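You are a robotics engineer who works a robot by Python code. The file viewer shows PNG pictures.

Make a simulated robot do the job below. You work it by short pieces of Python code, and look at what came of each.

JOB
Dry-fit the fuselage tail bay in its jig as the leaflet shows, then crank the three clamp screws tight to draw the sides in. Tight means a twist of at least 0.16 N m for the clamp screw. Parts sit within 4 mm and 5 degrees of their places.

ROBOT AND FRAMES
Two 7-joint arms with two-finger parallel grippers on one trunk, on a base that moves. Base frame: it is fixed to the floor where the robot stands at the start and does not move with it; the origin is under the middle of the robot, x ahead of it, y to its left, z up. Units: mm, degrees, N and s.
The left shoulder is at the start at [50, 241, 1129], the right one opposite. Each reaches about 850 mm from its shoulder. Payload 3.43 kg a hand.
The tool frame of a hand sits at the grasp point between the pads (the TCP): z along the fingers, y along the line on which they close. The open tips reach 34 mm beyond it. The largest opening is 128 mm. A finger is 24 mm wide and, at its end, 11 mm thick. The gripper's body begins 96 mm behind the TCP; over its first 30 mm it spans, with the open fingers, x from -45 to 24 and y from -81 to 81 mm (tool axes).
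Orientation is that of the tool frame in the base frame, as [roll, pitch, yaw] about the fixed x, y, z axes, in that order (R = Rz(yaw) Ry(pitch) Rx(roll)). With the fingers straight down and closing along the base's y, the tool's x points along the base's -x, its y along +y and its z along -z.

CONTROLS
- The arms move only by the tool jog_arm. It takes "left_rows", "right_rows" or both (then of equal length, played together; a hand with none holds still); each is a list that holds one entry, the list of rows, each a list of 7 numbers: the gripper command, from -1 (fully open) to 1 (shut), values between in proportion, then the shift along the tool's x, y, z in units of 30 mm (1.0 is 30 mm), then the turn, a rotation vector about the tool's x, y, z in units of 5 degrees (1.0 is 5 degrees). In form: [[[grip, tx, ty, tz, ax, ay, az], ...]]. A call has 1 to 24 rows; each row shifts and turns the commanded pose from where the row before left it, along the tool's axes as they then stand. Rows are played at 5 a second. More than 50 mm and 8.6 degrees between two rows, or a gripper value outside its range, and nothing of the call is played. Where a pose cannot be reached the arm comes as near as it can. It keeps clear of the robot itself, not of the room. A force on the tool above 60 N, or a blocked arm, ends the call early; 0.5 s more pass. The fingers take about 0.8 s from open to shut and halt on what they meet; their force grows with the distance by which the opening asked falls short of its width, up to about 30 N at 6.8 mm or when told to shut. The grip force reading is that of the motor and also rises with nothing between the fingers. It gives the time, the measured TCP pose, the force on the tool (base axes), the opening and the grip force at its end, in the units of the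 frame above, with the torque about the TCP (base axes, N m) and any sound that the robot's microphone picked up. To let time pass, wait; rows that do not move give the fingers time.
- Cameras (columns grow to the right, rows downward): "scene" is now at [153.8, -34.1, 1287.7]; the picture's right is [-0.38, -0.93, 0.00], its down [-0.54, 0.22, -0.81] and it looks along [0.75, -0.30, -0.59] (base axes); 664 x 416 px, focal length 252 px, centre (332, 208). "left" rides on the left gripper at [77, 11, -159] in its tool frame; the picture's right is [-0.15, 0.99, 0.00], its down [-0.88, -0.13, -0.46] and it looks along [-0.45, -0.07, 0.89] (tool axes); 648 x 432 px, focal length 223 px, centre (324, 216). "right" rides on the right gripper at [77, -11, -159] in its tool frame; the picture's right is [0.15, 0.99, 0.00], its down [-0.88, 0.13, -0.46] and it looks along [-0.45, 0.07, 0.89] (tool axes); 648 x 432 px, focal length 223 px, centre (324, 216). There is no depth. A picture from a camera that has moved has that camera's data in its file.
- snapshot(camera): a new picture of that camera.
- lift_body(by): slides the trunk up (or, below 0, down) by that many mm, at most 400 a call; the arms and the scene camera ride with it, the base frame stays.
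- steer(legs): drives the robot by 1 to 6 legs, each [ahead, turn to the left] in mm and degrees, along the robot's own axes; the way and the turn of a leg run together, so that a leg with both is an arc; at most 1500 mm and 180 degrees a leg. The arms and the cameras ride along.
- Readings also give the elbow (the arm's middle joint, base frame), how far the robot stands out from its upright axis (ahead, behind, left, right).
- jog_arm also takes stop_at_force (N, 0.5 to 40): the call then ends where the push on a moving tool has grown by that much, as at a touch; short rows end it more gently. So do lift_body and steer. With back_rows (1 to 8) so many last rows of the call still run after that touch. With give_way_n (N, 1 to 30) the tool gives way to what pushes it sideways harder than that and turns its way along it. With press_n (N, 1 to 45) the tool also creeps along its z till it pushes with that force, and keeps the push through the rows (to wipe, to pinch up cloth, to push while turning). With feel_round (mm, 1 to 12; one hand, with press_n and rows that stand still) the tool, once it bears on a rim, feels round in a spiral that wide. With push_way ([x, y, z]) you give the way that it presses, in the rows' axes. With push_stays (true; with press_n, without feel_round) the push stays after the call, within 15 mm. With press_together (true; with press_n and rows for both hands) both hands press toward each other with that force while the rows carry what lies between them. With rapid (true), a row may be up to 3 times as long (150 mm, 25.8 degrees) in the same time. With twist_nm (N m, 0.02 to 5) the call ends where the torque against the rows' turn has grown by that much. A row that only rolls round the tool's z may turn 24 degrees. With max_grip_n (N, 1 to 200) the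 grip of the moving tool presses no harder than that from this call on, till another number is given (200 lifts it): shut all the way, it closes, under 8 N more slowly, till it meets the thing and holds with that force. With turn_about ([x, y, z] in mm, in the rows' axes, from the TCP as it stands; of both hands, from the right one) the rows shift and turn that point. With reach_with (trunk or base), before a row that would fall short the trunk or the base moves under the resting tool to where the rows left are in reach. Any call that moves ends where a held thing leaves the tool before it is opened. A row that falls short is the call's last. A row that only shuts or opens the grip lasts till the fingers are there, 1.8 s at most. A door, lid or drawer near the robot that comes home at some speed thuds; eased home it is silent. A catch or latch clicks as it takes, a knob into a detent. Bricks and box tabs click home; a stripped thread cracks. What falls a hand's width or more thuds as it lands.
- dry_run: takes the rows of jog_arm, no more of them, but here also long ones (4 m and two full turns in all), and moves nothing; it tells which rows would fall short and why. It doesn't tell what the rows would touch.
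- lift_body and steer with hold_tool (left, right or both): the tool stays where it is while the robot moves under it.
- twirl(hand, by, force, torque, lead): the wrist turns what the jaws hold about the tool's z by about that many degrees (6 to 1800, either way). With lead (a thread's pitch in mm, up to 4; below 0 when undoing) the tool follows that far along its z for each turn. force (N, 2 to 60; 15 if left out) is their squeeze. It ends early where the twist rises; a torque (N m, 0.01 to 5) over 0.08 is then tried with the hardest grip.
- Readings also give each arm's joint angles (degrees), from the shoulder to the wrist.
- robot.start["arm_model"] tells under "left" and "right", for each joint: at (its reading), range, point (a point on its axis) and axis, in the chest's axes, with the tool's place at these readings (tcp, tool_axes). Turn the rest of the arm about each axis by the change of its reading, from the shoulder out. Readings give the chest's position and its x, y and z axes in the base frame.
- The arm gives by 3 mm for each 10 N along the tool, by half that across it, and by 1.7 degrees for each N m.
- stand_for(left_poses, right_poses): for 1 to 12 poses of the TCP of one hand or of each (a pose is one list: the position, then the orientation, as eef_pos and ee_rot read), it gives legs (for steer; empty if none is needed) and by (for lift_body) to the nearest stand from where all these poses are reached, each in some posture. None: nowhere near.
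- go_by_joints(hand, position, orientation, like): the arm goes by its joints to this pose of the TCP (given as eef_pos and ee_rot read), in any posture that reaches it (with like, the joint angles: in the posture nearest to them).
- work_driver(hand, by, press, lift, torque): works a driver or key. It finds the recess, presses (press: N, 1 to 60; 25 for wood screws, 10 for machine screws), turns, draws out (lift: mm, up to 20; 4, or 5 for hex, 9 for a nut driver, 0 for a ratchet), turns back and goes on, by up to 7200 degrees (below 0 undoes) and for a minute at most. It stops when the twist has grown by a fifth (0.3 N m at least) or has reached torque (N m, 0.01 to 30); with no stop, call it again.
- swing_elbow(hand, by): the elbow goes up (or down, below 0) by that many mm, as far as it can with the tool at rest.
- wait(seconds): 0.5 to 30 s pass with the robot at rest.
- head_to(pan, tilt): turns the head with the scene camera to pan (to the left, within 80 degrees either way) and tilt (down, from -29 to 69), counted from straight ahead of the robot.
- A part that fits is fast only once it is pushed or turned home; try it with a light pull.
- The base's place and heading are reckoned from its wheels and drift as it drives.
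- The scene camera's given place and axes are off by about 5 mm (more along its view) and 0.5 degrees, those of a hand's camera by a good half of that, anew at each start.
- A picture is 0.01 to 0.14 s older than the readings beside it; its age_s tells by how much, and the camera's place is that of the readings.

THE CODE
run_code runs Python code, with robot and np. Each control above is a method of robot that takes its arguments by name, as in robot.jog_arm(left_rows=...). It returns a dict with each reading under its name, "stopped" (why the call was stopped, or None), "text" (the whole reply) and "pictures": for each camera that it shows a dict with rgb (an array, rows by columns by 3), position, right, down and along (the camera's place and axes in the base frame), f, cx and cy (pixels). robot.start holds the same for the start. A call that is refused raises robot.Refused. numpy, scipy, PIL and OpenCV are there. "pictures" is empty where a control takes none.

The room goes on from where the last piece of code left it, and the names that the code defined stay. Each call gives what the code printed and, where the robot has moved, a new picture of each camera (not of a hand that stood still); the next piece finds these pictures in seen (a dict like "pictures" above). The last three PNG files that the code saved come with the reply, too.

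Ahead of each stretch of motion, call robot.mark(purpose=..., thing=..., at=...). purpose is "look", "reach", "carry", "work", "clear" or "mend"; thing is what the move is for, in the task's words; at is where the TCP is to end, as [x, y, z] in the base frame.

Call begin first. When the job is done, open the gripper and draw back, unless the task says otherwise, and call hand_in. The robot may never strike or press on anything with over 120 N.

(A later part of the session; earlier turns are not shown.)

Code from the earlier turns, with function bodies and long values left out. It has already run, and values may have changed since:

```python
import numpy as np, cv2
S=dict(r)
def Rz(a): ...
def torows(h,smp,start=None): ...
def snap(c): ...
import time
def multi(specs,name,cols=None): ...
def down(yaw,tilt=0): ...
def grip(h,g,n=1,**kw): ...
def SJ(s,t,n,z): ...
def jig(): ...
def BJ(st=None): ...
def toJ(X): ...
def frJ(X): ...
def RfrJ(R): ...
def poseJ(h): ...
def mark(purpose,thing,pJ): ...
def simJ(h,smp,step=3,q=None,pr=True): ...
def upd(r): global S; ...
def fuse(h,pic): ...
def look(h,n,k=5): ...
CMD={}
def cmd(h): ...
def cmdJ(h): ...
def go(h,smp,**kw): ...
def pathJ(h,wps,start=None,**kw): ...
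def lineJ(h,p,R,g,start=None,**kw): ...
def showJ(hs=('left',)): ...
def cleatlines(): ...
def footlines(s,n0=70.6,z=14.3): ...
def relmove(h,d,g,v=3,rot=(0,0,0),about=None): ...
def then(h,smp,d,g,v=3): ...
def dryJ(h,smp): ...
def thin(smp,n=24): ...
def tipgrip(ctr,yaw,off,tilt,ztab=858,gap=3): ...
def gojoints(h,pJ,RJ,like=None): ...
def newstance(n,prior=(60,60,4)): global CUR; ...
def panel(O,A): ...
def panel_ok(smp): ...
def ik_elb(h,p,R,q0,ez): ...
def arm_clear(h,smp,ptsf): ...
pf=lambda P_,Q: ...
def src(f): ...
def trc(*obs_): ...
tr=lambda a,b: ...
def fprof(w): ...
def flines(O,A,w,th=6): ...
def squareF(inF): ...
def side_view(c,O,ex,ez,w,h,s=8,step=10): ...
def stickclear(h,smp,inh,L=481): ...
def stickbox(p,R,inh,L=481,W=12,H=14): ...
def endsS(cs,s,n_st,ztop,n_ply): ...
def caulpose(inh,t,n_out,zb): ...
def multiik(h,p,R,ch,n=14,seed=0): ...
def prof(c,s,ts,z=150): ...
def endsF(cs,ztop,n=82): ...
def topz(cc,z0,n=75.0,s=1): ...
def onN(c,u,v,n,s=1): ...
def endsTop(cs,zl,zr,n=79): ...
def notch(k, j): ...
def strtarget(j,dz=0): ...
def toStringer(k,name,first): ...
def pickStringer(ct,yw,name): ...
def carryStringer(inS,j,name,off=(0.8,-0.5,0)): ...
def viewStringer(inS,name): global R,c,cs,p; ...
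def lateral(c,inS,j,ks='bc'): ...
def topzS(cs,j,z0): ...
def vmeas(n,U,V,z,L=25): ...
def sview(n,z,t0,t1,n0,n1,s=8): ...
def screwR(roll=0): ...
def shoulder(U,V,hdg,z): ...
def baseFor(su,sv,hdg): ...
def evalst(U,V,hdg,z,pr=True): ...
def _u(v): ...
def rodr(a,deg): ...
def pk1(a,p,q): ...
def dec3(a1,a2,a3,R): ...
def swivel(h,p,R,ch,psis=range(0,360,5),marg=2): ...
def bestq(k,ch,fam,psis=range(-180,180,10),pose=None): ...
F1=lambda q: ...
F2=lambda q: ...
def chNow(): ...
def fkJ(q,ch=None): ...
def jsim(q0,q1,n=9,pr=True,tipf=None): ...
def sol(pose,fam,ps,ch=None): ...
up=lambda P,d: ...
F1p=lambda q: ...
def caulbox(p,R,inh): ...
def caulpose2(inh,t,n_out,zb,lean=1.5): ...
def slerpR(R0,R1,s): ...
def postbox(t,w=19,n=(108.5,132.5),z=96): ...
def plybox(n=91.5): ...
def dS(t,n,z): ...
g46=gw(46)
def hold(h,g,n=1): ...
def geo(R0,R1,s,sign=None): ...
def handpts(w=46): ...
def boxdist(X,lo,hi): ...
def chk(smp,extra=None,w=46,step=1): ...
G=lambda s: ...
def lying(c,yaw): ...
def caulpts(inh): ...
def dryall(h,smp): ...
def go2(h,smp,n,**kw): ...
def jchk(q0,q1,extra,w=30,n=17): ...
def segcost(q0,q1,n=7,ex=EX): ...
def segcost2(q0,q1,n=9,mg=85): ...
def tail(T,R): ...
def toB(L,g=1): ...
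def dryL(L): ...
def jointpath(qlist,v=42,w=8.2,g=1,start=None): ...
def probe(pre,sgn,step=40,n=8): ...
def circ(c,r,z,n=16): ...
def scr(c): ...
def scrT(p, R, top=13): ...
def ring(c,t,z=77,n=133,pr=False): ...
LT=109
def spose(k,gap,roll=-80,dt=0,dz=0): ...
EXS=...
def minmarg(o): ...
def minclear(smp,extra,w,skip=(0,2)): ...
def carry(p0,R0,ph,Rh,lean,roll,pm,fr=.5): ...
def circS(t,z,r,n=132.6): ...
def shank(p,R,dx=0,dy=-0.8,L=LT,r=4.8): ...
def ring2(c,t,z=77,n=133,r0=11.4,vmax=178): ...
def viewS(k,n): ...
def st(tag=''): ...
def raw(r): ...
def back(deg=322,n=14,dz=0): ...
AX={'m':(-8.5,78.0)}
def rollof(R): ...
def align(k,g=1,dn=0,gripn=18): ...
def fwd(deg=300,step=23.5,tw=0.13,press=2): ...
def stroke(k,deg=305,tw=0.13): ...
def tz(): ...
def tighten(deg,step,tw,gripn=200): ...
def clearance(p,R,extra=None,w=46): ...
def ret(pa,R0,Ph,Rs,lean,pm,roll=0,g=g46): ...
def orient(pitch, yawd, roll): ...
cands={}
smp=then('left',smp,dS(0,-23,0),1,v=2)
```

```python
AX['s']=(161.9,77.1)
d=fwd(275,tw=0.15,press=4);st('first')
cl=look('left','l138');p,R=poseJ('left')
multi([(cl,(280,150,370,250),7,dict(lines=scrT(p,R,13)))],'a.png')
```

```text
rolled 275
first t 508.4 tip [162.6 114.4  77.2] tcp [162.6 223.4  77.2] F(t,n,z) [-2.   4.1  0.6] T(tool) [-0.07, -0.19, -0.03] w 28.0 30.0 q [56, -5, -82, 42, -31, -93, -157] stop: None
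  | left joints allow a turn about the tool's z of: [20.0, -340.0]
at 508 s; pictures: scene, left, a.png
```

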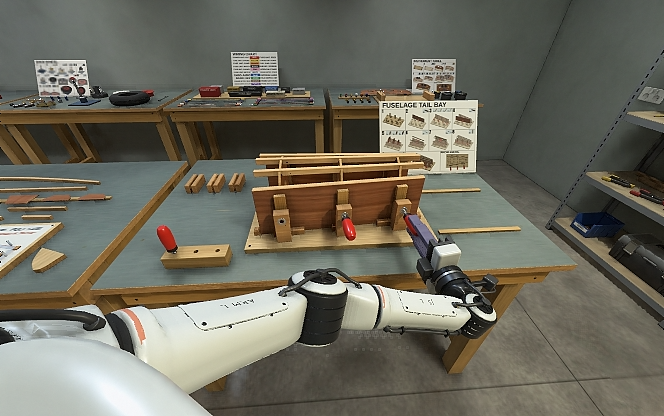

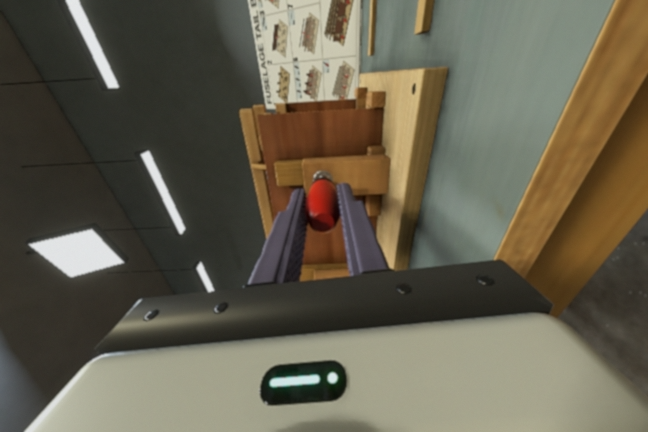

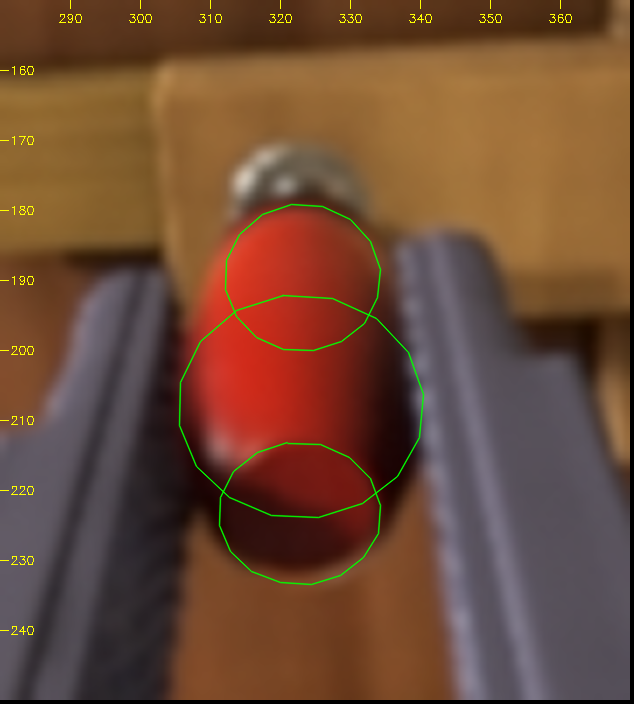

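```python
for i in range(3):
    d=stroke('s',312)
    if d is None or S['stopped']: break
cl=look('left','l139');cs=look('scene','s139');p,R=poseJ('left')
multi([(cl,(250,130,390,250),6,dict(lines=scrT(p,R,13))),(cs,(245,145,435,260),6,{})],'a.png')
```

```text
rolled 312
fwd t 517.7 tip [162.1 109.5  77.3] tcp [162.4 218.5  77.9] F(t,n,z) [-4.3  0.6  0.3] T(tool) [-0.15, -0.03, -0.06] w 28.5 17.2 q [55, -5, -78, 42, -34, -92, -159] stop: None
  | left joints allow a turn about the tool's z of: [20.0, -340.0]
rolled 312
fwd t 525.9 tip [161.7 106.8  77.2] tcp [161.4 215.8  77.1] F(t,n,z) [ 1.5 -0.9 -0.4] T(tool) [0.14, -0.01, -0.03] w 28.4 16.7 q [52, -6, -72, 41, -41, -89, -160] stop: None
  | left joints allow a turn about the tool's z of: [10.0, -340.0]
rolled 312
fwd t 534.2 tip [162.7 103.9  75.9] tcp [162.7 212.9  75.9] F(t,n,z) [ 1.3 -0.1 -0.4] T(tool) [0.0, 0.01, -0.03] w 28.2 16.6 q [50, -7, -65, 41, -48, -87, -162] stop: None
  | left joints allow a turn about the tool's z of: [10.0, -340.0]
at 534 s; pictures: scene, left, a.png
```

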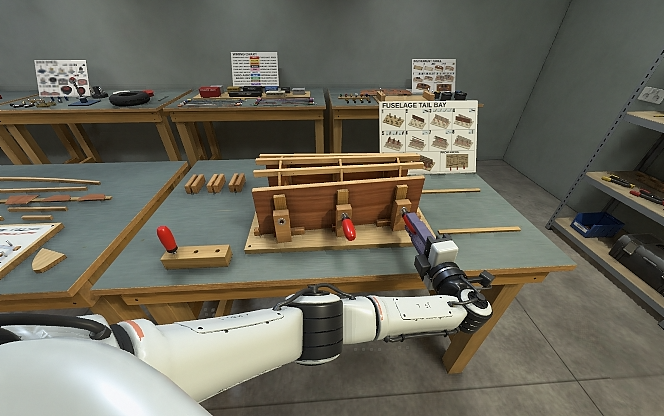

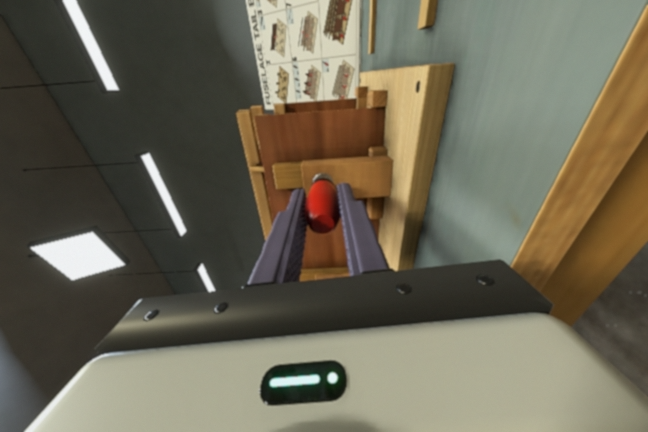

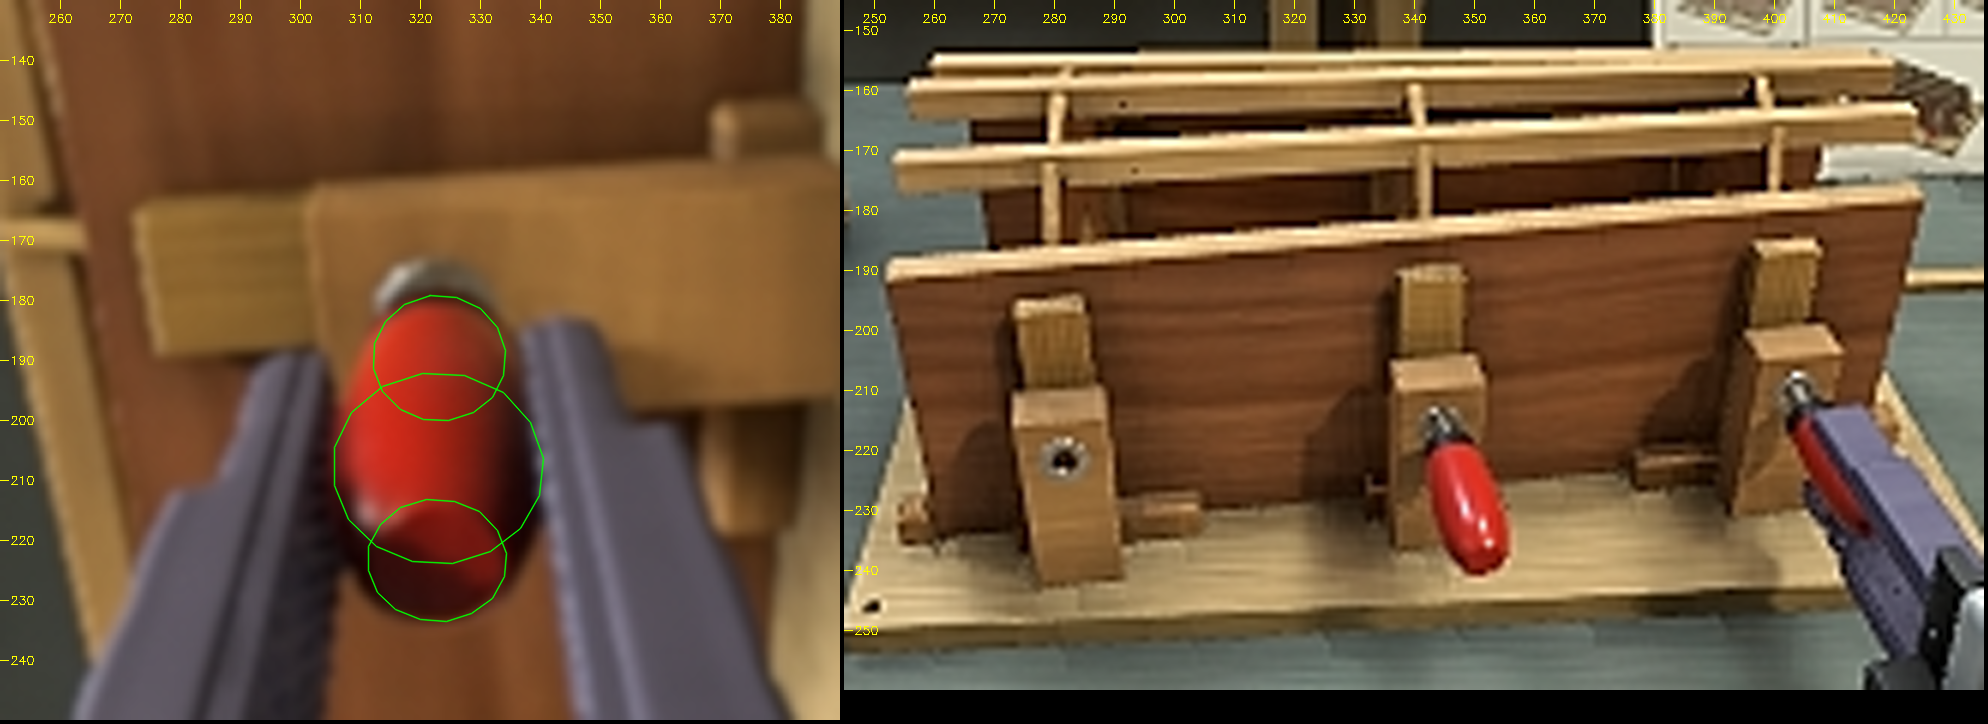

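```python
def fwdrows(steps,tw=0.13,press=2):
    rows=[[1,0,0,0,0,0,s/5] for s in steps]
    t=robot.dry_run(left_rows=[rows])['text']
    if 'every row' not in t: print('NOT PLAYED',t);return None
    r0=rollof(poseJ('left')[1]);raw(robot.jog_arm(left_rows=[rows],press_n=press,twist_nm=tw));d=(rollof(poseJ('left')[1])-r0+20)%360-20;print('rolled',round(d));return d
AX['s']=(162.2,76.8)
back(312,13);align('s');st('gripped')
d=fwdrows([23.5]*7+[8.4]*17);st('last')
```

```text
gripped t 538.6 tip [161.6 103.4  77.8] tcp [161.1 212.4  78.2] F(t,n,z) [-2.5 -0.3  0.2] T(tool) [0.21, -0.04, -0.02] w 28.5 16.7 q [42, -12, -39, 42, -74, -78, 144] stop: None
  | left joints allow a turn about the tool's z of: [320.0, -20.0]
rolled 214
last t 542.1 tip [162.9 101.2  76.5] tcp [162.7 210.2  77.1] F(t,n,z) [0.2 0.2 1.6] T(tool) [0.03, 0.02, 0.22] w 28.4 16.8 q [46, -9, -52, 40, -60, -82, -66] stop: stopped in row 15 (left hand): the torque grew by the amount asked; the commanded pose is now the measured one
  | left joints allow a turn about the tool's z of: [110.0, -240.0]
at 542 s; pictures: scene, left
```

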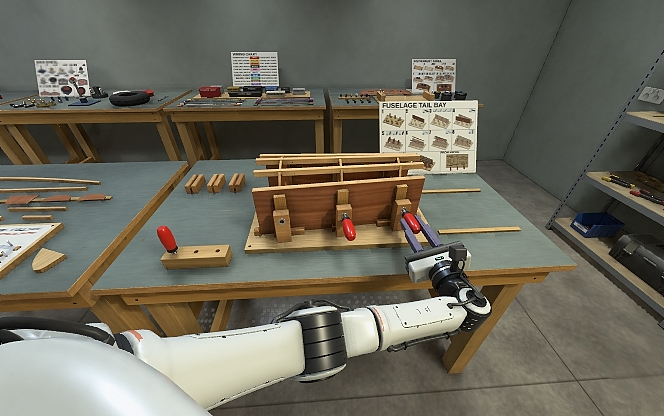

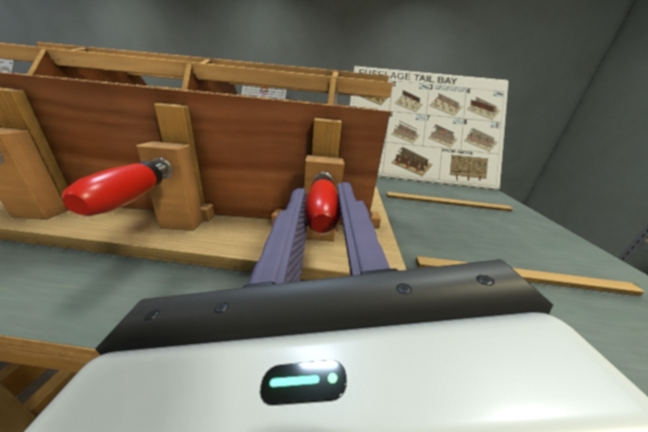

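```python
tighten(13.5,1.5,0.46)
r=upd(robot.wait(seconds=0.5));print('twist',round(tz(),3))
```

```text
rolled 12.8  twist 0.22 -> -0.34
 t 545.0 tip [162.2 101.1  75.1] tcp [162.2 210.   76.4] F(t,n,z) [-1.4  2.2 -0.6] T(tool) [-0.0, 0.05, -0.34] w 27.9 29.2 q [46, -9, -53, 41, -59, -83, -79] stop: None
  | left joints allow a turn about the tool's z of: [100.0, -250.0]
twist -0.334
at 545 s; pictures: scene, left
```

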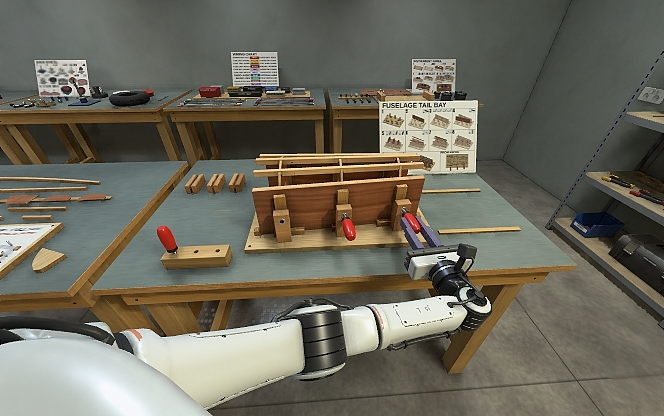

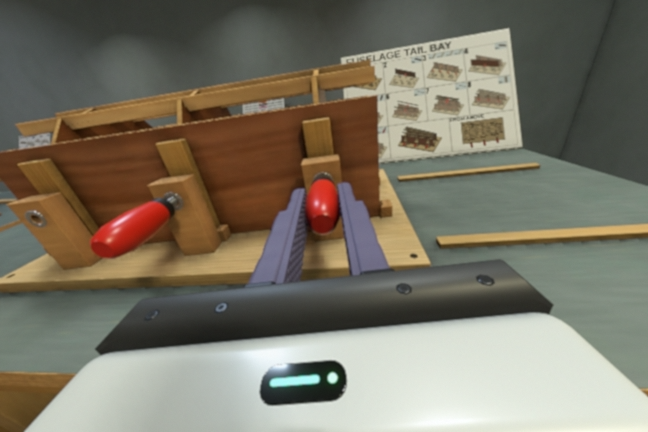

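```python
cl=look('left','l140');PLACED=['m','s']
p0,R0=poseJ('left');r0=rollof(R0)%360;pa=p0+dS(0,58,0);s0=lineJ('left',pa,R0,g46,v=20,start=(p0,R0))
Ps=np.array([182.0,-446.1,970.]);Rs=down(272,0);Ph=Ps+[0,0,62]
cands={}
for yw in(0,10):
  for pit in(15,25):
        wps=[(np.array([258,140,972.]),orient(2,0,r0-3),g46),(np.array([258,10,1008.]),orient(5,0,r0-18),g46),(np.array([228,-170,1015.]),orient(pit*.7,yw,r0-40),g46),(np.array([185,-320,1038.]),orient(pit+15,yw*.5,r0-60),g46),(Ph+[-4,20,25],slerpR(orient(pit+15,yw*.5,r0-60),Rs,.8),g46),(Ph,Rs,g46)]
        smp=pathJ('left',wps,v=42,w=8,start=(pa,R0),ease=False);o=simJ('left',s0+smp,pr=False);cands[(yw,pit)]=(wps,smp)
        print(yw,pit,len(smp),np.round(minmarg(o),1),round(minclear(smp,None,46,(0,1))),np.round(o[-1][0]).astype(int),dryall('left',s0+smp+toB([(Ps,Rs)]))[:90])
chk(cands[(0,15)][1])
```

```text
0 15 21 [2. 0.] 15 [ -16   75   43   82   71 -113  -70] every row is in reach
0 25 20 [2. 0.] 15 [ -16   75   43   82   71 -113  -70] every row is in reach
10 15 21 [2.4 0. ] 15 [ -29   78   50   82   76 -109  -68] every row is in reach
10 25 21 [2.  0.6] 15 [ -16   75   43   82   71 -113  -70] every row is in reach
0 [253 148 967] handles 17 | 1 [256 109 980] handles 32 | 2 [258  70 991] handles 18 | 3 [ 257   30 1000] handles 15 | 4 [ 253  -10 1007] handles 37 | 5 [ 248  -51 1010] handles 45 | 6 [ 241  -92 1012] handles 72 | 7 [ 234 -132 1014] posts 70 | 8 [ 225 -173 1017] posts 61 | 9 [ 216 -212 1022] cauls 65 | 10 [ 205 -252 1028] side 60 | 11 [ 195 -288 1033] side 52 | 12 [ 188 -317 1038] side 64 | 13 [ 184 -340 1042] screws 64 | 14 [ 183 -356 1045] screws 50 | 15 [ 182 -372 1047] screws 38 | 16 [ 180 -388 1050] screws 30 | 17 [ 179 -404 1053] screws 27 | 18 [ 179 -419 1051] screws 28 | 19 [ 180 -434 1046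] screws 28 | 20 [ 182 -446 1032] screws 20 |
at 545 s; pictures: scene
```

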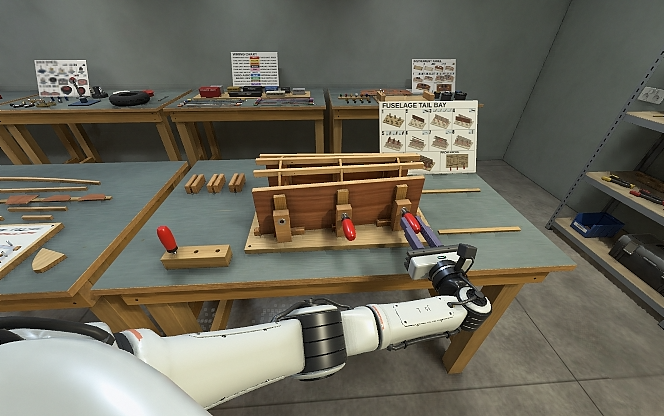

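```python
yw,pit=10,15
wps=[(np.array([260,140,980.]),orient(2,0,r0-3),g46),(np.array([266,20,1018.]),orient(5,0,r0-18),g46),(np.array([228,-170,1018.]),orient(pit*.7,yw,r0-40),g46),(np.array([185,-320,1038.]),orient(pit+15,yw*.5,r0-60),g46),(Ph+[-4,20,25],slerpR(orient(pit+15,yw*.5,r0-60),Rs,.8),g46),(Ph,Rs,g46)]
smp=pathJ('left',wps,v=42,w=8,start=(pa,R0),ease=False);print(len(smp),minclear(smp,None,46,(1,1)),dryall('left',s0+smp))
mark('clear','second clamp screw',pa)
grip('left',g46);CMD['left']=fuse('left',snap('left'))
ok=go('left',lineJ('left',pa,R0,g46,v=21))
mark('reach','third clamp screw',Ps)
smp=pathJ('left',wps,v=42,w=8,ease=False);ok=ok and go('left',smp);showJ()
cl=look('left','l141');cs=look('scene','s141');p,R=poseJ('left')
LS=scr((182.8,-446.1))
multi([(cl,(270,110,380,250),7,dict(lines=LS)),(cs,(130,160,235,275),8,dict(lines=LS+[(p-60*R[:,2],p+34*R[:,2])]))],'a.png')
```

```text
22 25.909231279593488 every row is in reach
 dev left [0.25 0.18 1.05] [ 0.1  -0.11 -0.09]
 dev left [ 0.43 -0.01 -0.59] [ 0.07 -0.12 -0.42]
t 551.9 stopped: 
  left J [ 182.4 -446.1 1031.4] [-179.9    0.1  -88.4] F [0.2 0.4 0.1] T [-0.04, 0.03, -0.03] w 46.1 0.0 q [-40, 79, 59, 82, 79, -106, -68] elb [ 457. -532. 1185.]
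at 552 s; pictures: scene, left, a.png
```

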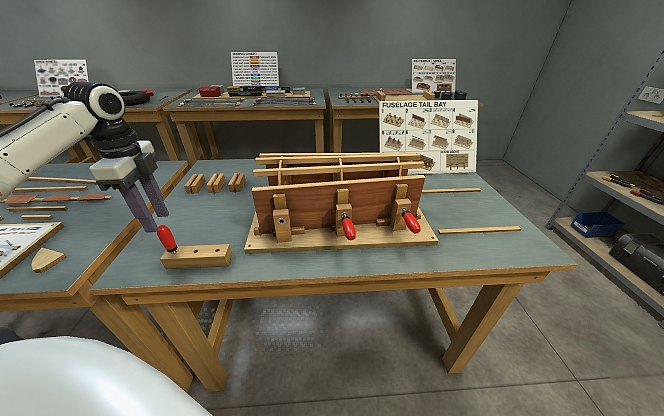

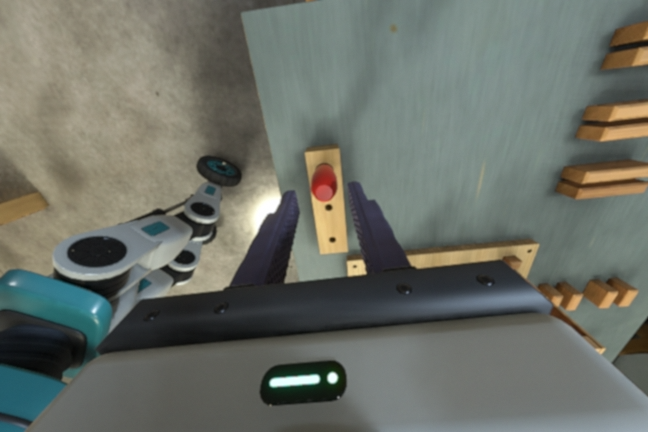

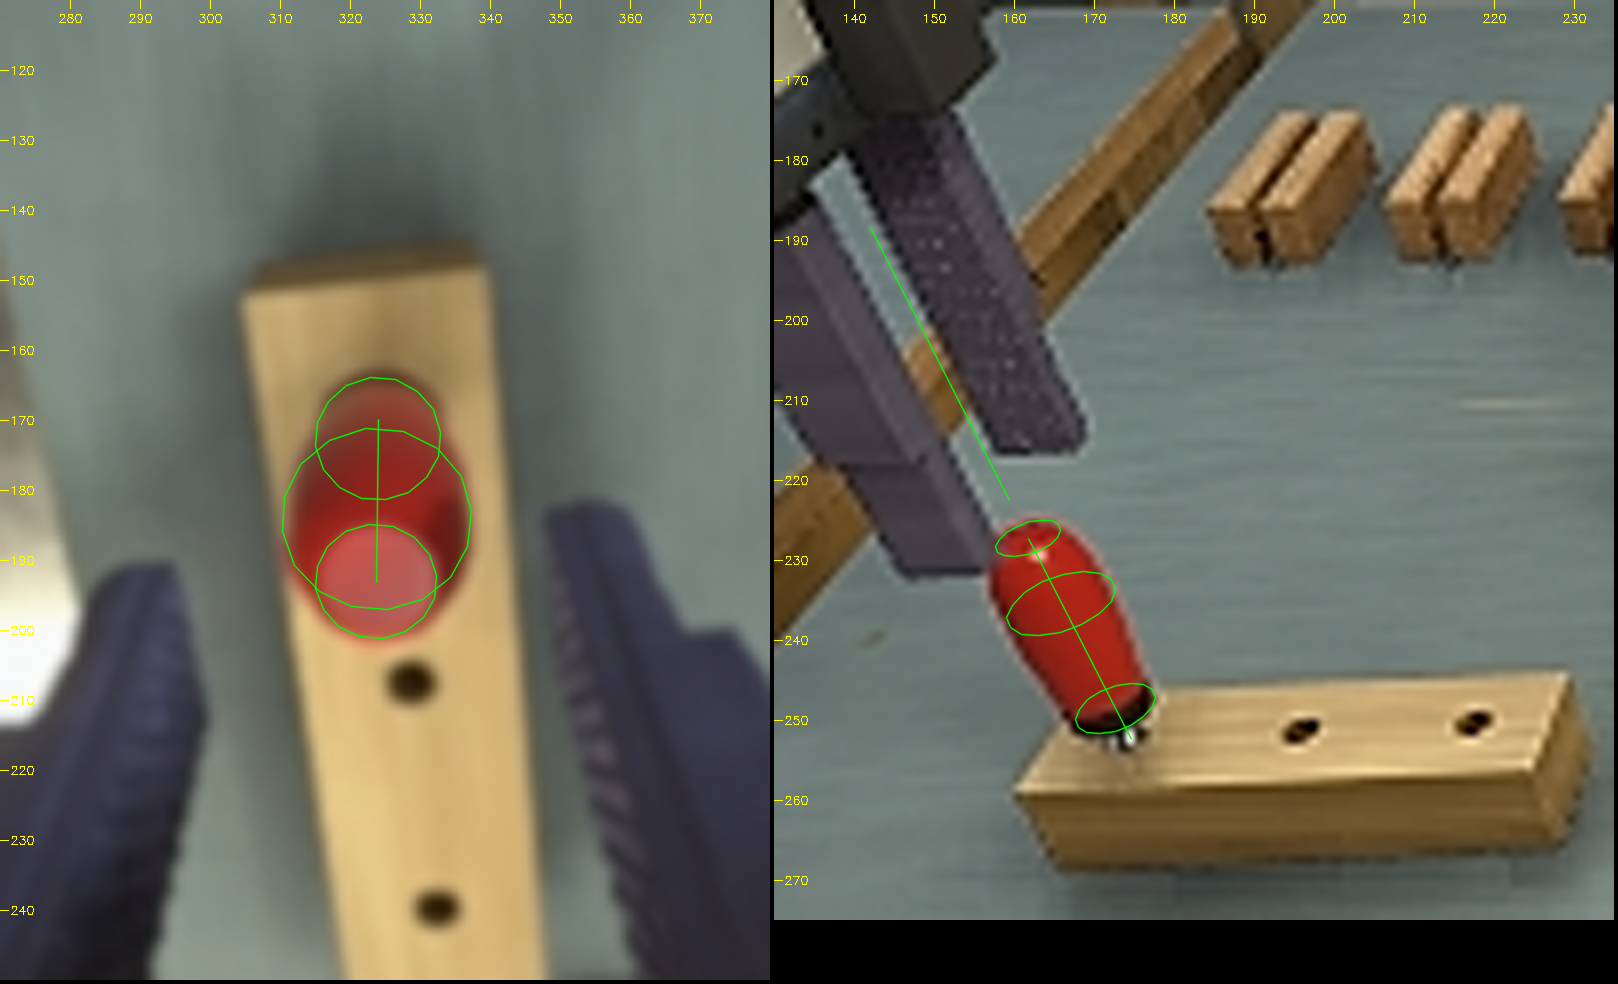

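```python
Ps=np.array([182.0,-446.0,970.])
smp=lineJ('left',Ps+[0,0,44],Rs,g46,v=12);smp+=lineJ('left',Ps,Rs,g46,v=12,start=(Ps+[0,0,44],Rs))
ok=go('left',smp);showJ()
cl=look('left','l142');p,R=poseJ('left')
multi([(cl,(270,150,380,260),7,dict(lines=scrT(p,R,983-p[2])))],'a.png')
```

```text
dev left [-1.8  -0.33 -1.62] [-0.12 -0.09  0.02]
t 553.4 stopped: 
  left J [ 180.2 -446.3  968.4] [-179.9   -0.1  -88. ] F [ 0.6  0.1 -0.2] T [0.0, -0.02, 0.01] w 46.1 0.0 q [-46, 78, 53, 83, 81, -95, -67] elb [ 465. -536. 1180.]
at 553 s; pictures: scene, left, a.png
```

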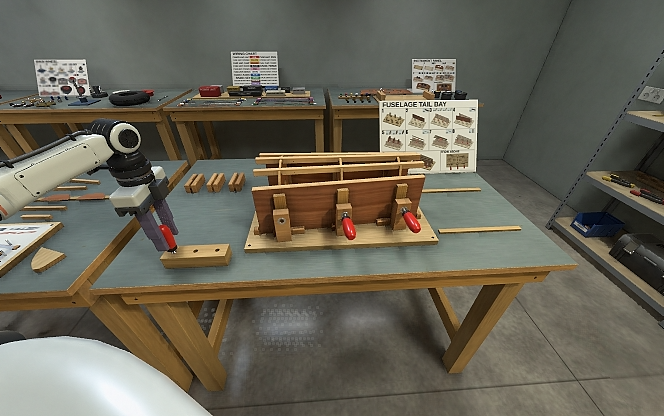

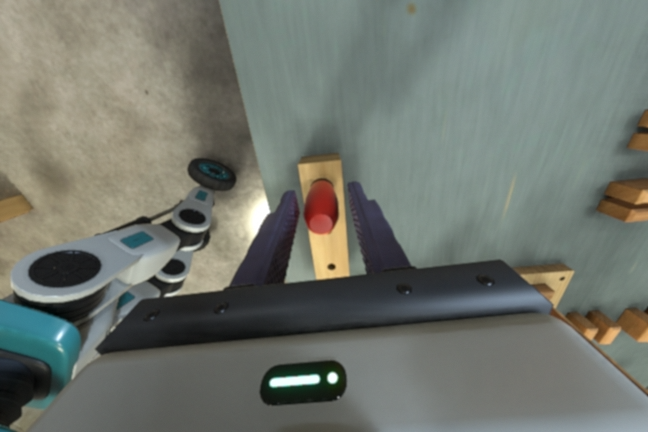

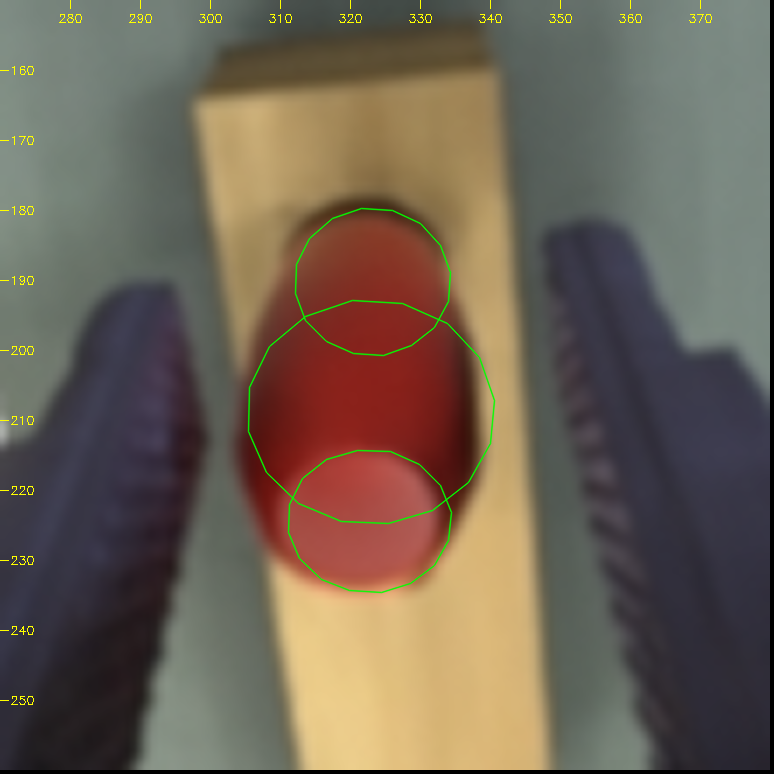

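```python
smp=lineJ('left',Ps,Rs,1,v=5);smp=smp+[smp[-1]]*3
go('left',smp,max_grip_n=200);showJ()
mark('carry','third clamp screw',spose('b',-17)[0])
smp=relmove('left',[0.7,0,42],1,v=5);ok=go('left',smp,stop_at_force=8)
if ok: go('left',relmove('left',[0,0,25],1,v=14))
showJ();SCREWS=[]
cl=look('left','l143');p,R=poseJ('left')
multi([(cl,(280,150,370,250),7,dict(lines=scrT(p,R,13)+shank(p,R,0.4,-.55)))],'a.png')
p0,R0=cmdJ('left');ph,Rh=spose('b',12,roll=-10,dt=0,dz=1)
cands={}
for yw in(10,25):
  for pit in(55,40):
        wps=[(np.array([200,-385,1035.]),orient(76,yw*.6,75),1),(np.array([240,-280,1000.]),orient(pit-10,yw,35),1),(ph+dS(-22,20,6),orient(4,2,-6),1),(ph,Rh,1)]
        smp=pathJ('left',wps,v=36,w=8);o=simJ('left',smp,pr=False);cands[(yw,pit)]=(wps,smp)
        ext=[(frJ(ph+dS(0,-30,0)),RfrJ(Rh@Rz(a)),1) for a in(0,130,260)]
        print(yw,pit,len(smp),np.round(minmarg(o),1),round(minclear(smp,EXS,29,(0,2))),np.round(o[-1][0]).astype(int),robot.dry_run(left_rows=[torows('left',smp[-21:]+ext,start=cmd('left'))])['text'][:160])
```

```text
dev left [-0.36  0.06 -1.1 ] [-0.13  0.02  0.07]
t 554.3 stopped: 
  left J [ 181.6 -445.9  968.9] [180.   -0.1 -87.9] F [0.2 0.6 0. ] T [0.01, 0.06, -0.02] w 27.9 29.7 q [-46, 78, 54, 83, 81, -96, -67] elb [ 468. -535. 1179.]
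 dev left [0.65 1.88 0.03] [-0.   -0.04  0.  ]
 dev left [0.44 1.27 0.73] [ 0.01 -0.02  0.03]
t 557.3 stopped: 
  left J [ 183.2 -444.  1037.4] [-180.    -0.   -87.9] F [ 0.2 -0.1 -0.7] T [0.01, 0.03, 0.02] w 27.9 29.5 q [-42, 80, 61, 83, 80, -107, -67] elb [ 459. -531. 1188.]
10 55 18 [ 2.  23.6] 23 [-23 -18   6 121 -93 -29  88] left hand would fall short: row 10, 11, 12, 13, 14, 15, 16, 17, 18 (row 10: joint 4 at its end (1 is at the shoulder); short by 9.0 mm and 4.0 degrees; another 
10 40 18 [ 2.  20.2] 22 [-23 -18   6 121 -94 -29  88] left hand would fall short: row 10, 11, 12, 13, 14, 15, 16, 17 (row 10: joint 4 at its end (1 is at the shoulder); short by 12.0 mm and 5.0 degrees; another pos
25 55 18 [ 2.  16.9] 24 [-23 -18   6 121 -94 -29  88] left hand would fall short: row 10, 11, 12, 13, 14, 15 (row 10: joint 4 at its end (1 is at the shoulder); short by 3.0 mm and 1.0 degrees; another posture of t
25 40 18 [2.  7.3] 23 [-23 -19   6 121 -94 -28  88] left hand would fall short: row 14 (row 14: the arm would meet the robot's body; short by 16.0 mm and 8.0 degrees; another posture of the arm reaches the last p
at 557 s; pictures: scene, left, a.png
```

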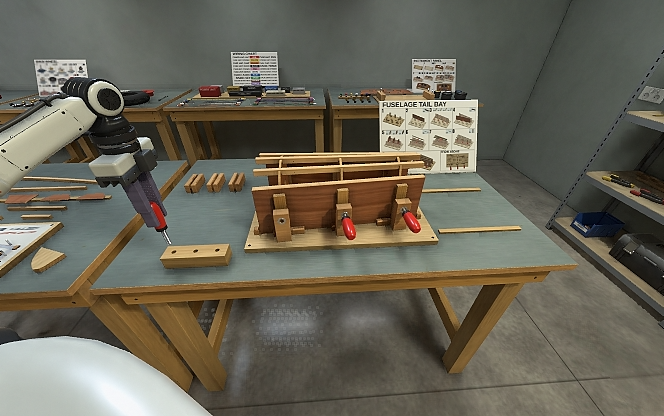

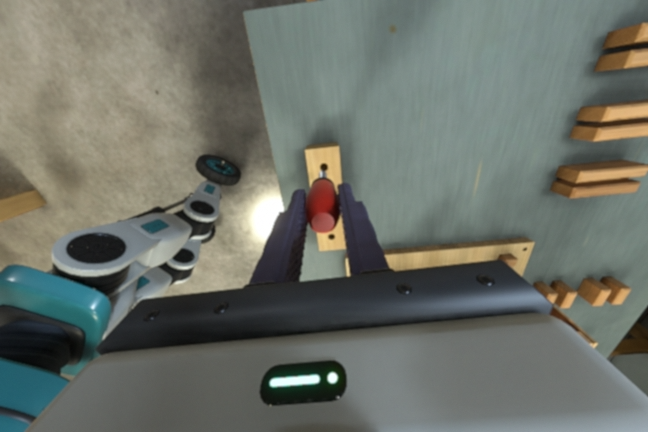

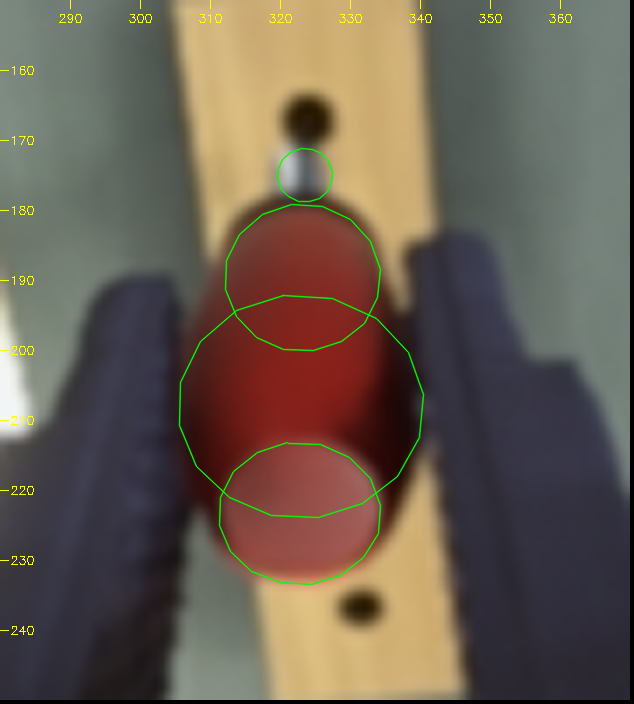

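```python
cands={}
for rl in(-10,15):
 ph,Rh=spose('b',12,roll=rl,dt=0,dz=1)
 for yw in(0,15):
  for pm,pit in((np.array([205,-400,1000.]),30),(np.array([215,-360,990.]),25)):
        wps=[(pm,orient(pit,yw,50),1),(np.array([268,-235,962.]),orient(5,yw*.7,rl+10),1),(ph+dS(-12,12,2),orient(0,1,rl+1),1),(ph,Rh,1)]
        smp=pathJ('left',wps,v=36,w=8);o=simJ('left',smp,pr=False);cands[(rl,yw,pit)]=(wps,smp)
        ext=[(frJ(ph+dS(0,-30,0)),RfrJ(Rh@Rz(a)),1) for a in(0,120,240)]
        print(rl,yw,pit,len(smp),np.round(minmarg(o),1),round(minclear(smp,EXS,29,(0,2))),np.round(o[-1][0]).astype(int),robot.dry_run(left_rows=[torows('left',smp[-21:]+ext,start=cmd('left'))])['text'][:160])
```

```text
-10 0 30 20 [3.5 0. ] 26 [-23 -19   6 121 -94 -28  88] left hand would fall short: row 15 (row 15: the arm would meet the robot's body; short by 16.0 mm and 5.0 degrees; another posture of the arm reaches the last p
-10 0 25 20 [3.8 0. ] 26 [-23 -19   6 121 -94 -28  88] left hand would fall short: row 15 (row 15: the arm would meet the robot's body; short by 10.0 mm and 4.0 degrees; another posture of the arm reaches the last p
-10 15 30 19 [6.2 0.1] 20 [-23 -19   6 121 -94 -28  88] left hand would fall short: row 14 (row 14: the arm would meet the robot's body; short by 25.0 mm and 8.0 degrees; another posture of the arm reaches the last p
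-10 15 25 20 [6.4 0.1] 20 [-23 -19   6 121 -94 -28  88] left hand would fall short: row 14 (row 14: the arm would meet the robot's body; short by 8.0 mm and 3.0 degrees; another posture of the arm reaches the last po
15 0 30 18 [3.4 0.1] 26 [-23 -19   6 121 -94 -28  63] left hand would fall short: row 14 (row 14: the arm would meet the robot's body; short by 12.0 mm and 2.0 degrees; another posture of the arm reaches the last p
15 0 25 17 [3.6 0. ] 27 [-23 -19   6 121 -94 -28  63] left hand would fall short: row 14 (row 14: the arm would meet the robot's body; short by 22.0 mm and 5.0 degrees; another posture of the arm reaches the last p
15 15 30 17 [5.6 0.2] 21 [-23 -19   6 121 -94 -28  63] left hand would fall short: row 13 (row 13: the arm would meet the robot's body; short by 23.0 mm and 5.0 degrees; another posture of the arm reaches the last p
15 15 25 17 [5.9 0.1] 20 [-23 -19   6 121 -94 -28  63] left hand would fall short: row 13 (row 13: the arm would meet the robot's body; short by 21.0 mm and 5.0 degrees; another posture of the arm reaches the last p
at 557 s; pictures: scene
```

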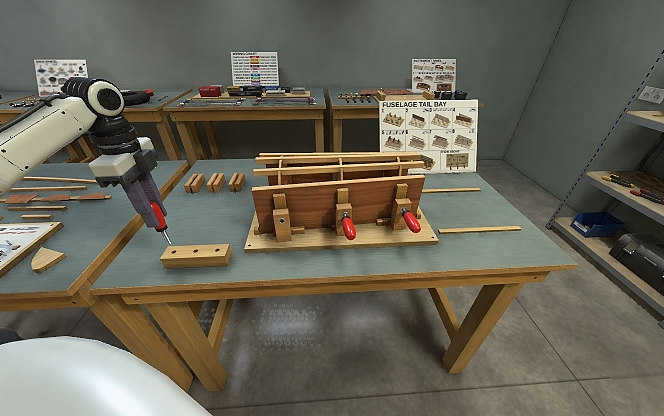

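```python
rng=np.random.default_rng(1);good=[];t0=time.time()
for it in range(90):
    rl=rng.choice([-10,20,50]);ph,Rh=spose('b',12,roll=rl,dt=0,dz=1)
    p1=np.array([rng.uniform(185,230),rng.uniform(-370,-280),rng.uniform(1000,1045)]);o1=(rng.uniform(50,85),rng.uniform(-5,25),rng.uniform(70,100))
    p2=np.array([rng.uniform(235,275),rng.uniform(-230,-140),rng.uniform(965,1020)]);o2=(rng.uniform(10,50),rng.uniform(-12,20),rl+(o1[2]-rl)*rng.uniform(.2,.7))
    wps=[(p1,orient(*o1),1),(p2,orient(*o2),1),(ph+dS(0,14,4),orient(2,0,rl+2),1),(ph,Rh,1)]
    smp=pathJ('left',wps,v=36,w=8)
    if len(smp)>21: continue
    c=minclear(smp,EXS,29,(0,2))
    if c<22: continue
    ext=[(frJ(ph+dS(0,-30,0)),RfrJ(Rh@Rz(a)),1) for a in(0,100,200)]
    t=robot.dry_run(left_rows=[torows('left',smp+ext,start=cmd('left'))])['text']
    if 'every row' in t:
        o=simJ('left',smp,pr=False);good.append((rl,wps,smp));print(len(good)-1,rl,np.round(p1),np.round(o1),np.round(p2),np.round(o2),len(smp),round(c),np.round(minmarg(o),1),np.round(o[-1][0]).astype(int))
    if time.time()-t0>100: break
print(it,time.time()-t0)
```

```text
0 -10 [ 209. -345. 1007.] [84. 10. 73.] [ 260. -160.  999.] [ 47. -11.  29.] 21 22 [ 2.  70.6] [ -64  145   12  138   16 -102  170]
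1 50 [ 206. -364. 1029.] [80. 13. 78.] [ 269. -184.  993.] [40. -7. 67.] 16 23 [ 2.  70.2] [ -64  145   10  138   15 -102  113]
2 20 [ 227. -314. 1005.] [54.  9. 73.] [ 260. -175.  967.] [42. 13. 55.] 18 22 [2.  6.5] [-14  30 -27 121 -70 -79  66]
3 50 [ 189. -342. 1032.] [51. -4. 71.] [ 270. -200.  983.] [42. -2. 62.] 18 23 [ 2.  70.2] [ -64  145   10  138   15 -102  113]
4 -10 [ 195. -286. 1028.] [66. -3. 81.] [ 270. -203.  983.] [34. -4. 34.] 20 23 [ 2.  70.6] [ -64  145   12  138   16 -102  170]
89 15.741472482681274
at 557 s; pictures: scene
```

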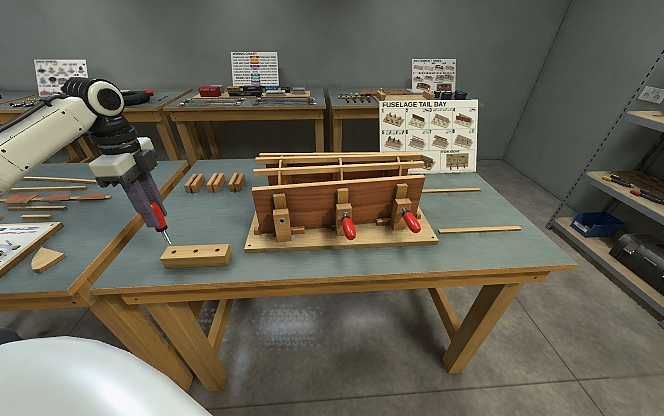

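```python
good=[];t0=time.time();rl=5;ph,Rh=spose('b',12,roll=rl,dt=0,dz=1)
for it in range(140):
    p1=np.array([220,-320,1005.])+rng.normal(0,[10,18,10]);o1=np.array([54,12,72.])+rng.normal(0,[7,7,8])
    p2=np.array([258,-185,965.])+rng.normal(0,[6,18,7]);o2=np.array([38,13,45.])+rng.normal(0,[7,6,8])
    wps=[(p1,orient(*o1),1),(p2,orient(*o2),1),(ph+dS(0,12,1),orient(3,1,rl+2),1),(ph,Rh,1)]
    smp=pathJ('left',wps,v=36,w=8)
    if len(smp)>21: continue
    c=minclear(smp,EXS,29,(0,2))
    if c<19: continue
    o=simJ('left',smp,pr=False);mm=minmarg(o)
    if mm[1]>0.5 or not 15<o[-1][0][1]<60: continue
    ext=[(frJ(ph+dS(0,-30,0)),RfrJ(Rh@Rz(a)),1) for a in(0,115,230)]
    t=robot.dry_run(left_rows=[torows('left',smp+ext,start=cmd('left'))])['text']
    if 'every row' in t:
        good.append((rl,wps,smp));print(len(good)-1,np.round(p1),np.round(o1),np.round(p2),np.round(o2),len(smp),round(c),np.round(mm,1),np.round(o[-1][0]).astype(int))
    if time.time()-t0>100: break
print(it,time.time()-t0)
```

```text
0 [ 211. -306.  991.] [58. 14. 88.] [ 255. -162.  971.] [36.  3. 57.] 19 20 [2.7 0. ] [-14  31 -27 121 -70 -80  81]
1 [ 237. -316. 1000.] [56. 11. 78.] [ 249. -167.  962.] [44.  4. 42.] 18 19 [3.7 0. ] [-13  32 -28 121 -69 -81  82]
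2 [ 218. -339.  992.] [72. 19. 66.] [ 258. -173.  963.] [42.  9. 42.] 18 20 [2. 0.] [-13  33 -29 121 -69 -82  82]
3 [ 221. -315. 1009.] [53. -1. 63.] [ 253. -154.  962.] [43. 22. 48.] 21 20 [2.4 0. ] [-16  28 -24 121 -72 -77  80]
4 [ 237. -340.  998.] [56. 15. 73.] [ 256. -191.  961.] [42. -3. 58.] 18 20 [2.2 0. ] [-16  27 -24 121 -72 -76  80]
5 [ 219. -328. 1005.] [54. 16. 68.] [ 257. -131.  964.] [43. 15. 47.] 20 21 [3.7 0. ] [-17  25 -22 121 -73 -74  79]
6 [ 218. -313. 1015.] [59. 13. 63.] [ 253. -169.  960.] [45. 21. 37.] 18 20 [2.  0.2] [-17  24 -21 121 -73 -72  79]
7 [ 217. -322. 1013.] [67. 23. 77.] [ 256. -191.  963.] [46. -4. 47.] 20 20 [3.5 0. ] [ -7  40 -38 121 -64 -90  86]
8 [ 219. -329. 1004.] [51.  7. 69.] [ 259. -148.  959.] [42.  4. 58.] 20 21 [3.2 0. ] [-14  31 -28 121 -70 -81  82]
101 103.11196804046631
at 557 s; pictures: scene
```

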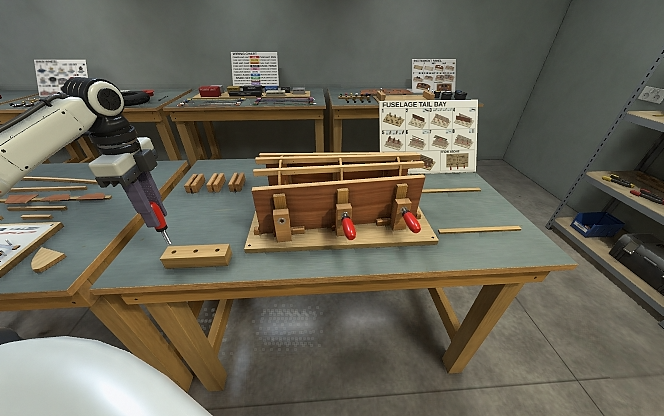

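```python
_cl1=clearance
def clearance(p,R,extra=None,w=46):
    d=_cl1(p,R,extra,w);P=handpts(w);P=np.vstack([P,extra]) if extra is not None else P;X=p+P@R.T
    d['board']=boxdist(X,(-162,-278,858),(162,278,876)).min();d['block']=boxdist(X,(158,-478,858),(206,-304,899)).min();return d
for i,(rl,wps,smp) in enumerate(good):
    ds=[clearance(toJ(p),BJ()[0]@R,EXS,29) for p,R,g in smp[:-2]]
    print(i,{k:round(min(d[k] for d in ds)) for k in ds[0]})
chk(good[0][2],EXS,29)
```

```text
0 {'side': 50, 'string': 124, 'posts': 20, 'cauls': 47, 'bench': 39, 'handles': 127, 'board': 21, 'block': 1}
1 {'side': 60, 'string': 125, 'posts': 19, 'cauls': 46, 'bench': 28, 'handles': 129, 'board': 15, 'block': 8}
2 {'side': 61, 'string': 125, 'posts': 20, 'cauls': 47, 'bench': 26, 'handles': 129, 'board': 18, 'block': 0}
3 {'side': 59, 'string': 124, 'posts': 20, 'cauls': 47, 'bench': 32, 'handles': 120, 'board': 19, 'block': 16}
4 {'side': 61, 'string': 125, 'posts': 20, 'cauls': 47, 'bench': 31, 'handles': 132, 'board': 19, 'block': 5}
5 {'side': 56, 'string': 125, 'posts': 21, 'cauls': 48, 'bench': 31, 'handles': 105, 'board': 21, 'block': 15}
6 {'side': 61, 'string': 125, 'posts': 20, 'cauls': 47, 'bench': 28, 'handles': 127, 'board': 18, 'block': 17}
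7 {'side': 61, 'string': 126, 'posts': 20, 'cauls': 47, 'bench': 27, 'handles': 132, 'board': 20, 'block': 10}
8 {'side': 56, 'string': 126, 'posts': 21, 'cauls': 48, 'bench': 29, 'handles': 121, 'board': 19, 'block': 14}
0 [ 187 -427 1031] block 23 | 1 [ 193 -393 1020] block 13 | 2 [ 200 -360 1009] block 6 | 3 [ 207 -328  999] block 1 | 4 [ 214 -299  992] block 10 | 5 [ 221 -272  987] board 21 | 6 [ 229 -247  983] board 22 | 7 [ 237 -222  980] board 24 | 8 [ 244 -197  976] posts 21 | 9 [ 251 -178  973] posts 22 | 10 [ 255 -166  970] posts 24 | 11 [ 258 -161  968] posts 23 | 12 [ 260 -160  965] posts 22 | 13 [ 262 -159  963] posts 21 | 14 [ 264 -158  961] posts 21 | 15 [ 266 -157  959] posts 21 | 16 [ 266 -156  957] posts 20 | 17 [ 266 -155  954] posts 20 | 18 [ 258 -156  953] posts 12 |
at 557 s; pictures: none, as the robot has not moved
```

```python
good2=[]
for z1 in(1024,1032):
  for o1 in((55,5,65),(60,13,66)):
    for p2,o2 in(((254,-160,968),(42,18,44)),((256,-150,966),(42,8,50))):
        wps=[(np.array([220,-315,z1+0.]),orient(*o1),1),(np.array(p2,float),orient(*o2),1),(ph+dS(0,13,1),orient(3,1,rl+2),1),(ph,Rh,1)]
        smp=pathJ('left',wps,v=36,w=8);o=simJ('left',smp,pr=False)
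        ext=[(frJ(ph+dS(0,-30,0)),RfrJ(Rh@Rz(a)),1) for a in(0,115,230)]
        t=robot.dry_run(left_rows=[torows('left',smp+ext,start=cmd('left'))])['text'] if len(smp)<=21 else 'long'
        good2.append((wps,smp));print(len(good2)-1,z1,o1,p2,len(smp),round(minclear(smp,EXS,29,(0,2))),np.round(minmarg(o),1),np.round(o[-1][0]).astype(int),t[:90])
```

```text
0 1024 (55, 5, 65) (254, -160, 968) 19 21 [2.  1.6] [-15  29 -26 121 -71 -78  81] every row is in reach
1 1024 (55, 5, 65) (256, -150, 966) 20 21 [ 3.4 70.2] [ -64  145   10  138   15 -102  158] every row is in reach
2 1024 (60, 13, 66) (254, -160, 968) 18 21 [2.  1.6] [-16  27 -24 121 -72 -76  80] every row is in reach
3 1024 (60, 13, 66) (256, -150, 966) 19 21 [ 3.4 70.2] [ -64  145   10  138   15 -102  158] every row is in reach
4 1032 (55, 5, 65) (254, -160, 968) 19 21 [2.  1.6] [-14  30 -26 121 -70 -79  81] every row is in reach
5 1032 (55, 5, 65) (256, -150, 966) 20 21 [ 3.4 70.2] [ -64  145   10  138   15 -102  158] every row is in reach
6 1032 (60, 13, 66) (254, -160, 968) 18 21 [2.  1.6] [-16  28 -25 121 -71 -77  80] every row is in reach
7 1032 (60, 13, 66) (256, -150, 966) 19 21 [ 3.4 70.2] [ -64  145   10  138   15 -102  158] every row is in reach
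at 557 s; pictures: scene
```

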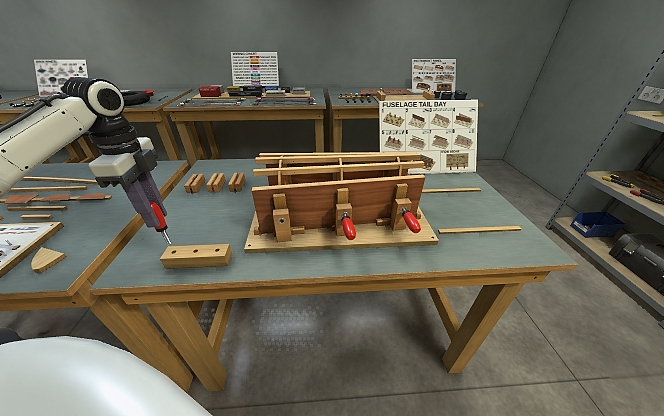

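```python
wps,smp=good2[6];chk(smp,EXS,29)
ok=go('left',smp);showJ()
e,tipS=viewS('b',144)
```

```text
0 [ 188 -428 1036] block 28 | 1 [ 197 -397 1035] block 28 | 2 [ 206 -365 1034] block 30 | 3 [ 214 -334 1031] block 31 | 4 [ 222 -302 1024] block 31 | 5 [ 230 -270 1013] board 47 | 6 [ 237 -238 1000] board 39 | 7 [ 244 -206  987] posts 29 | 8 [ 250 -181  976] board 26 | 9 [ 254 -165  969] board 25 | 10 [ 258 -159  965] board 27 | 11 [ 260 -158  963] posts 26 | 12 [ 262 -157  962] posts 24 | 13 [ 264 -157  960] posts 23 | 14 [ 267 -156  958] posts 22 | 15 [ 267 -156  956] posts 21 | 16 [ 267 -155  954] posts 20 | 17 [ 258 -156  953] posts 12 | 
 dev left [ 0.4  -1.62 -0.44] [ 0.3   0.09 -0.38]
t 561.6 stopped: 
  left J [ 258.5 -157.4  953. ] [ 89.3  85.3 -86.1] F [ 0.3 -0.1 -0.9] T [0.0, -0.02, -0.03] w 27.9 29.8 q [-11, 36, -32, 121, -68, -85, 84] elb [ 554. -432.  968.]
tip [-179.5  144.8   77.2] apparent [-179.   144.8   76.7] ring (array([-178.9,   77.2]), 0.32, 0.12) ring-tip (t,z) [0.1 0.5] axis err deg [0.4 0.1]
at 562 s; pictures: scene, left, a.png
```

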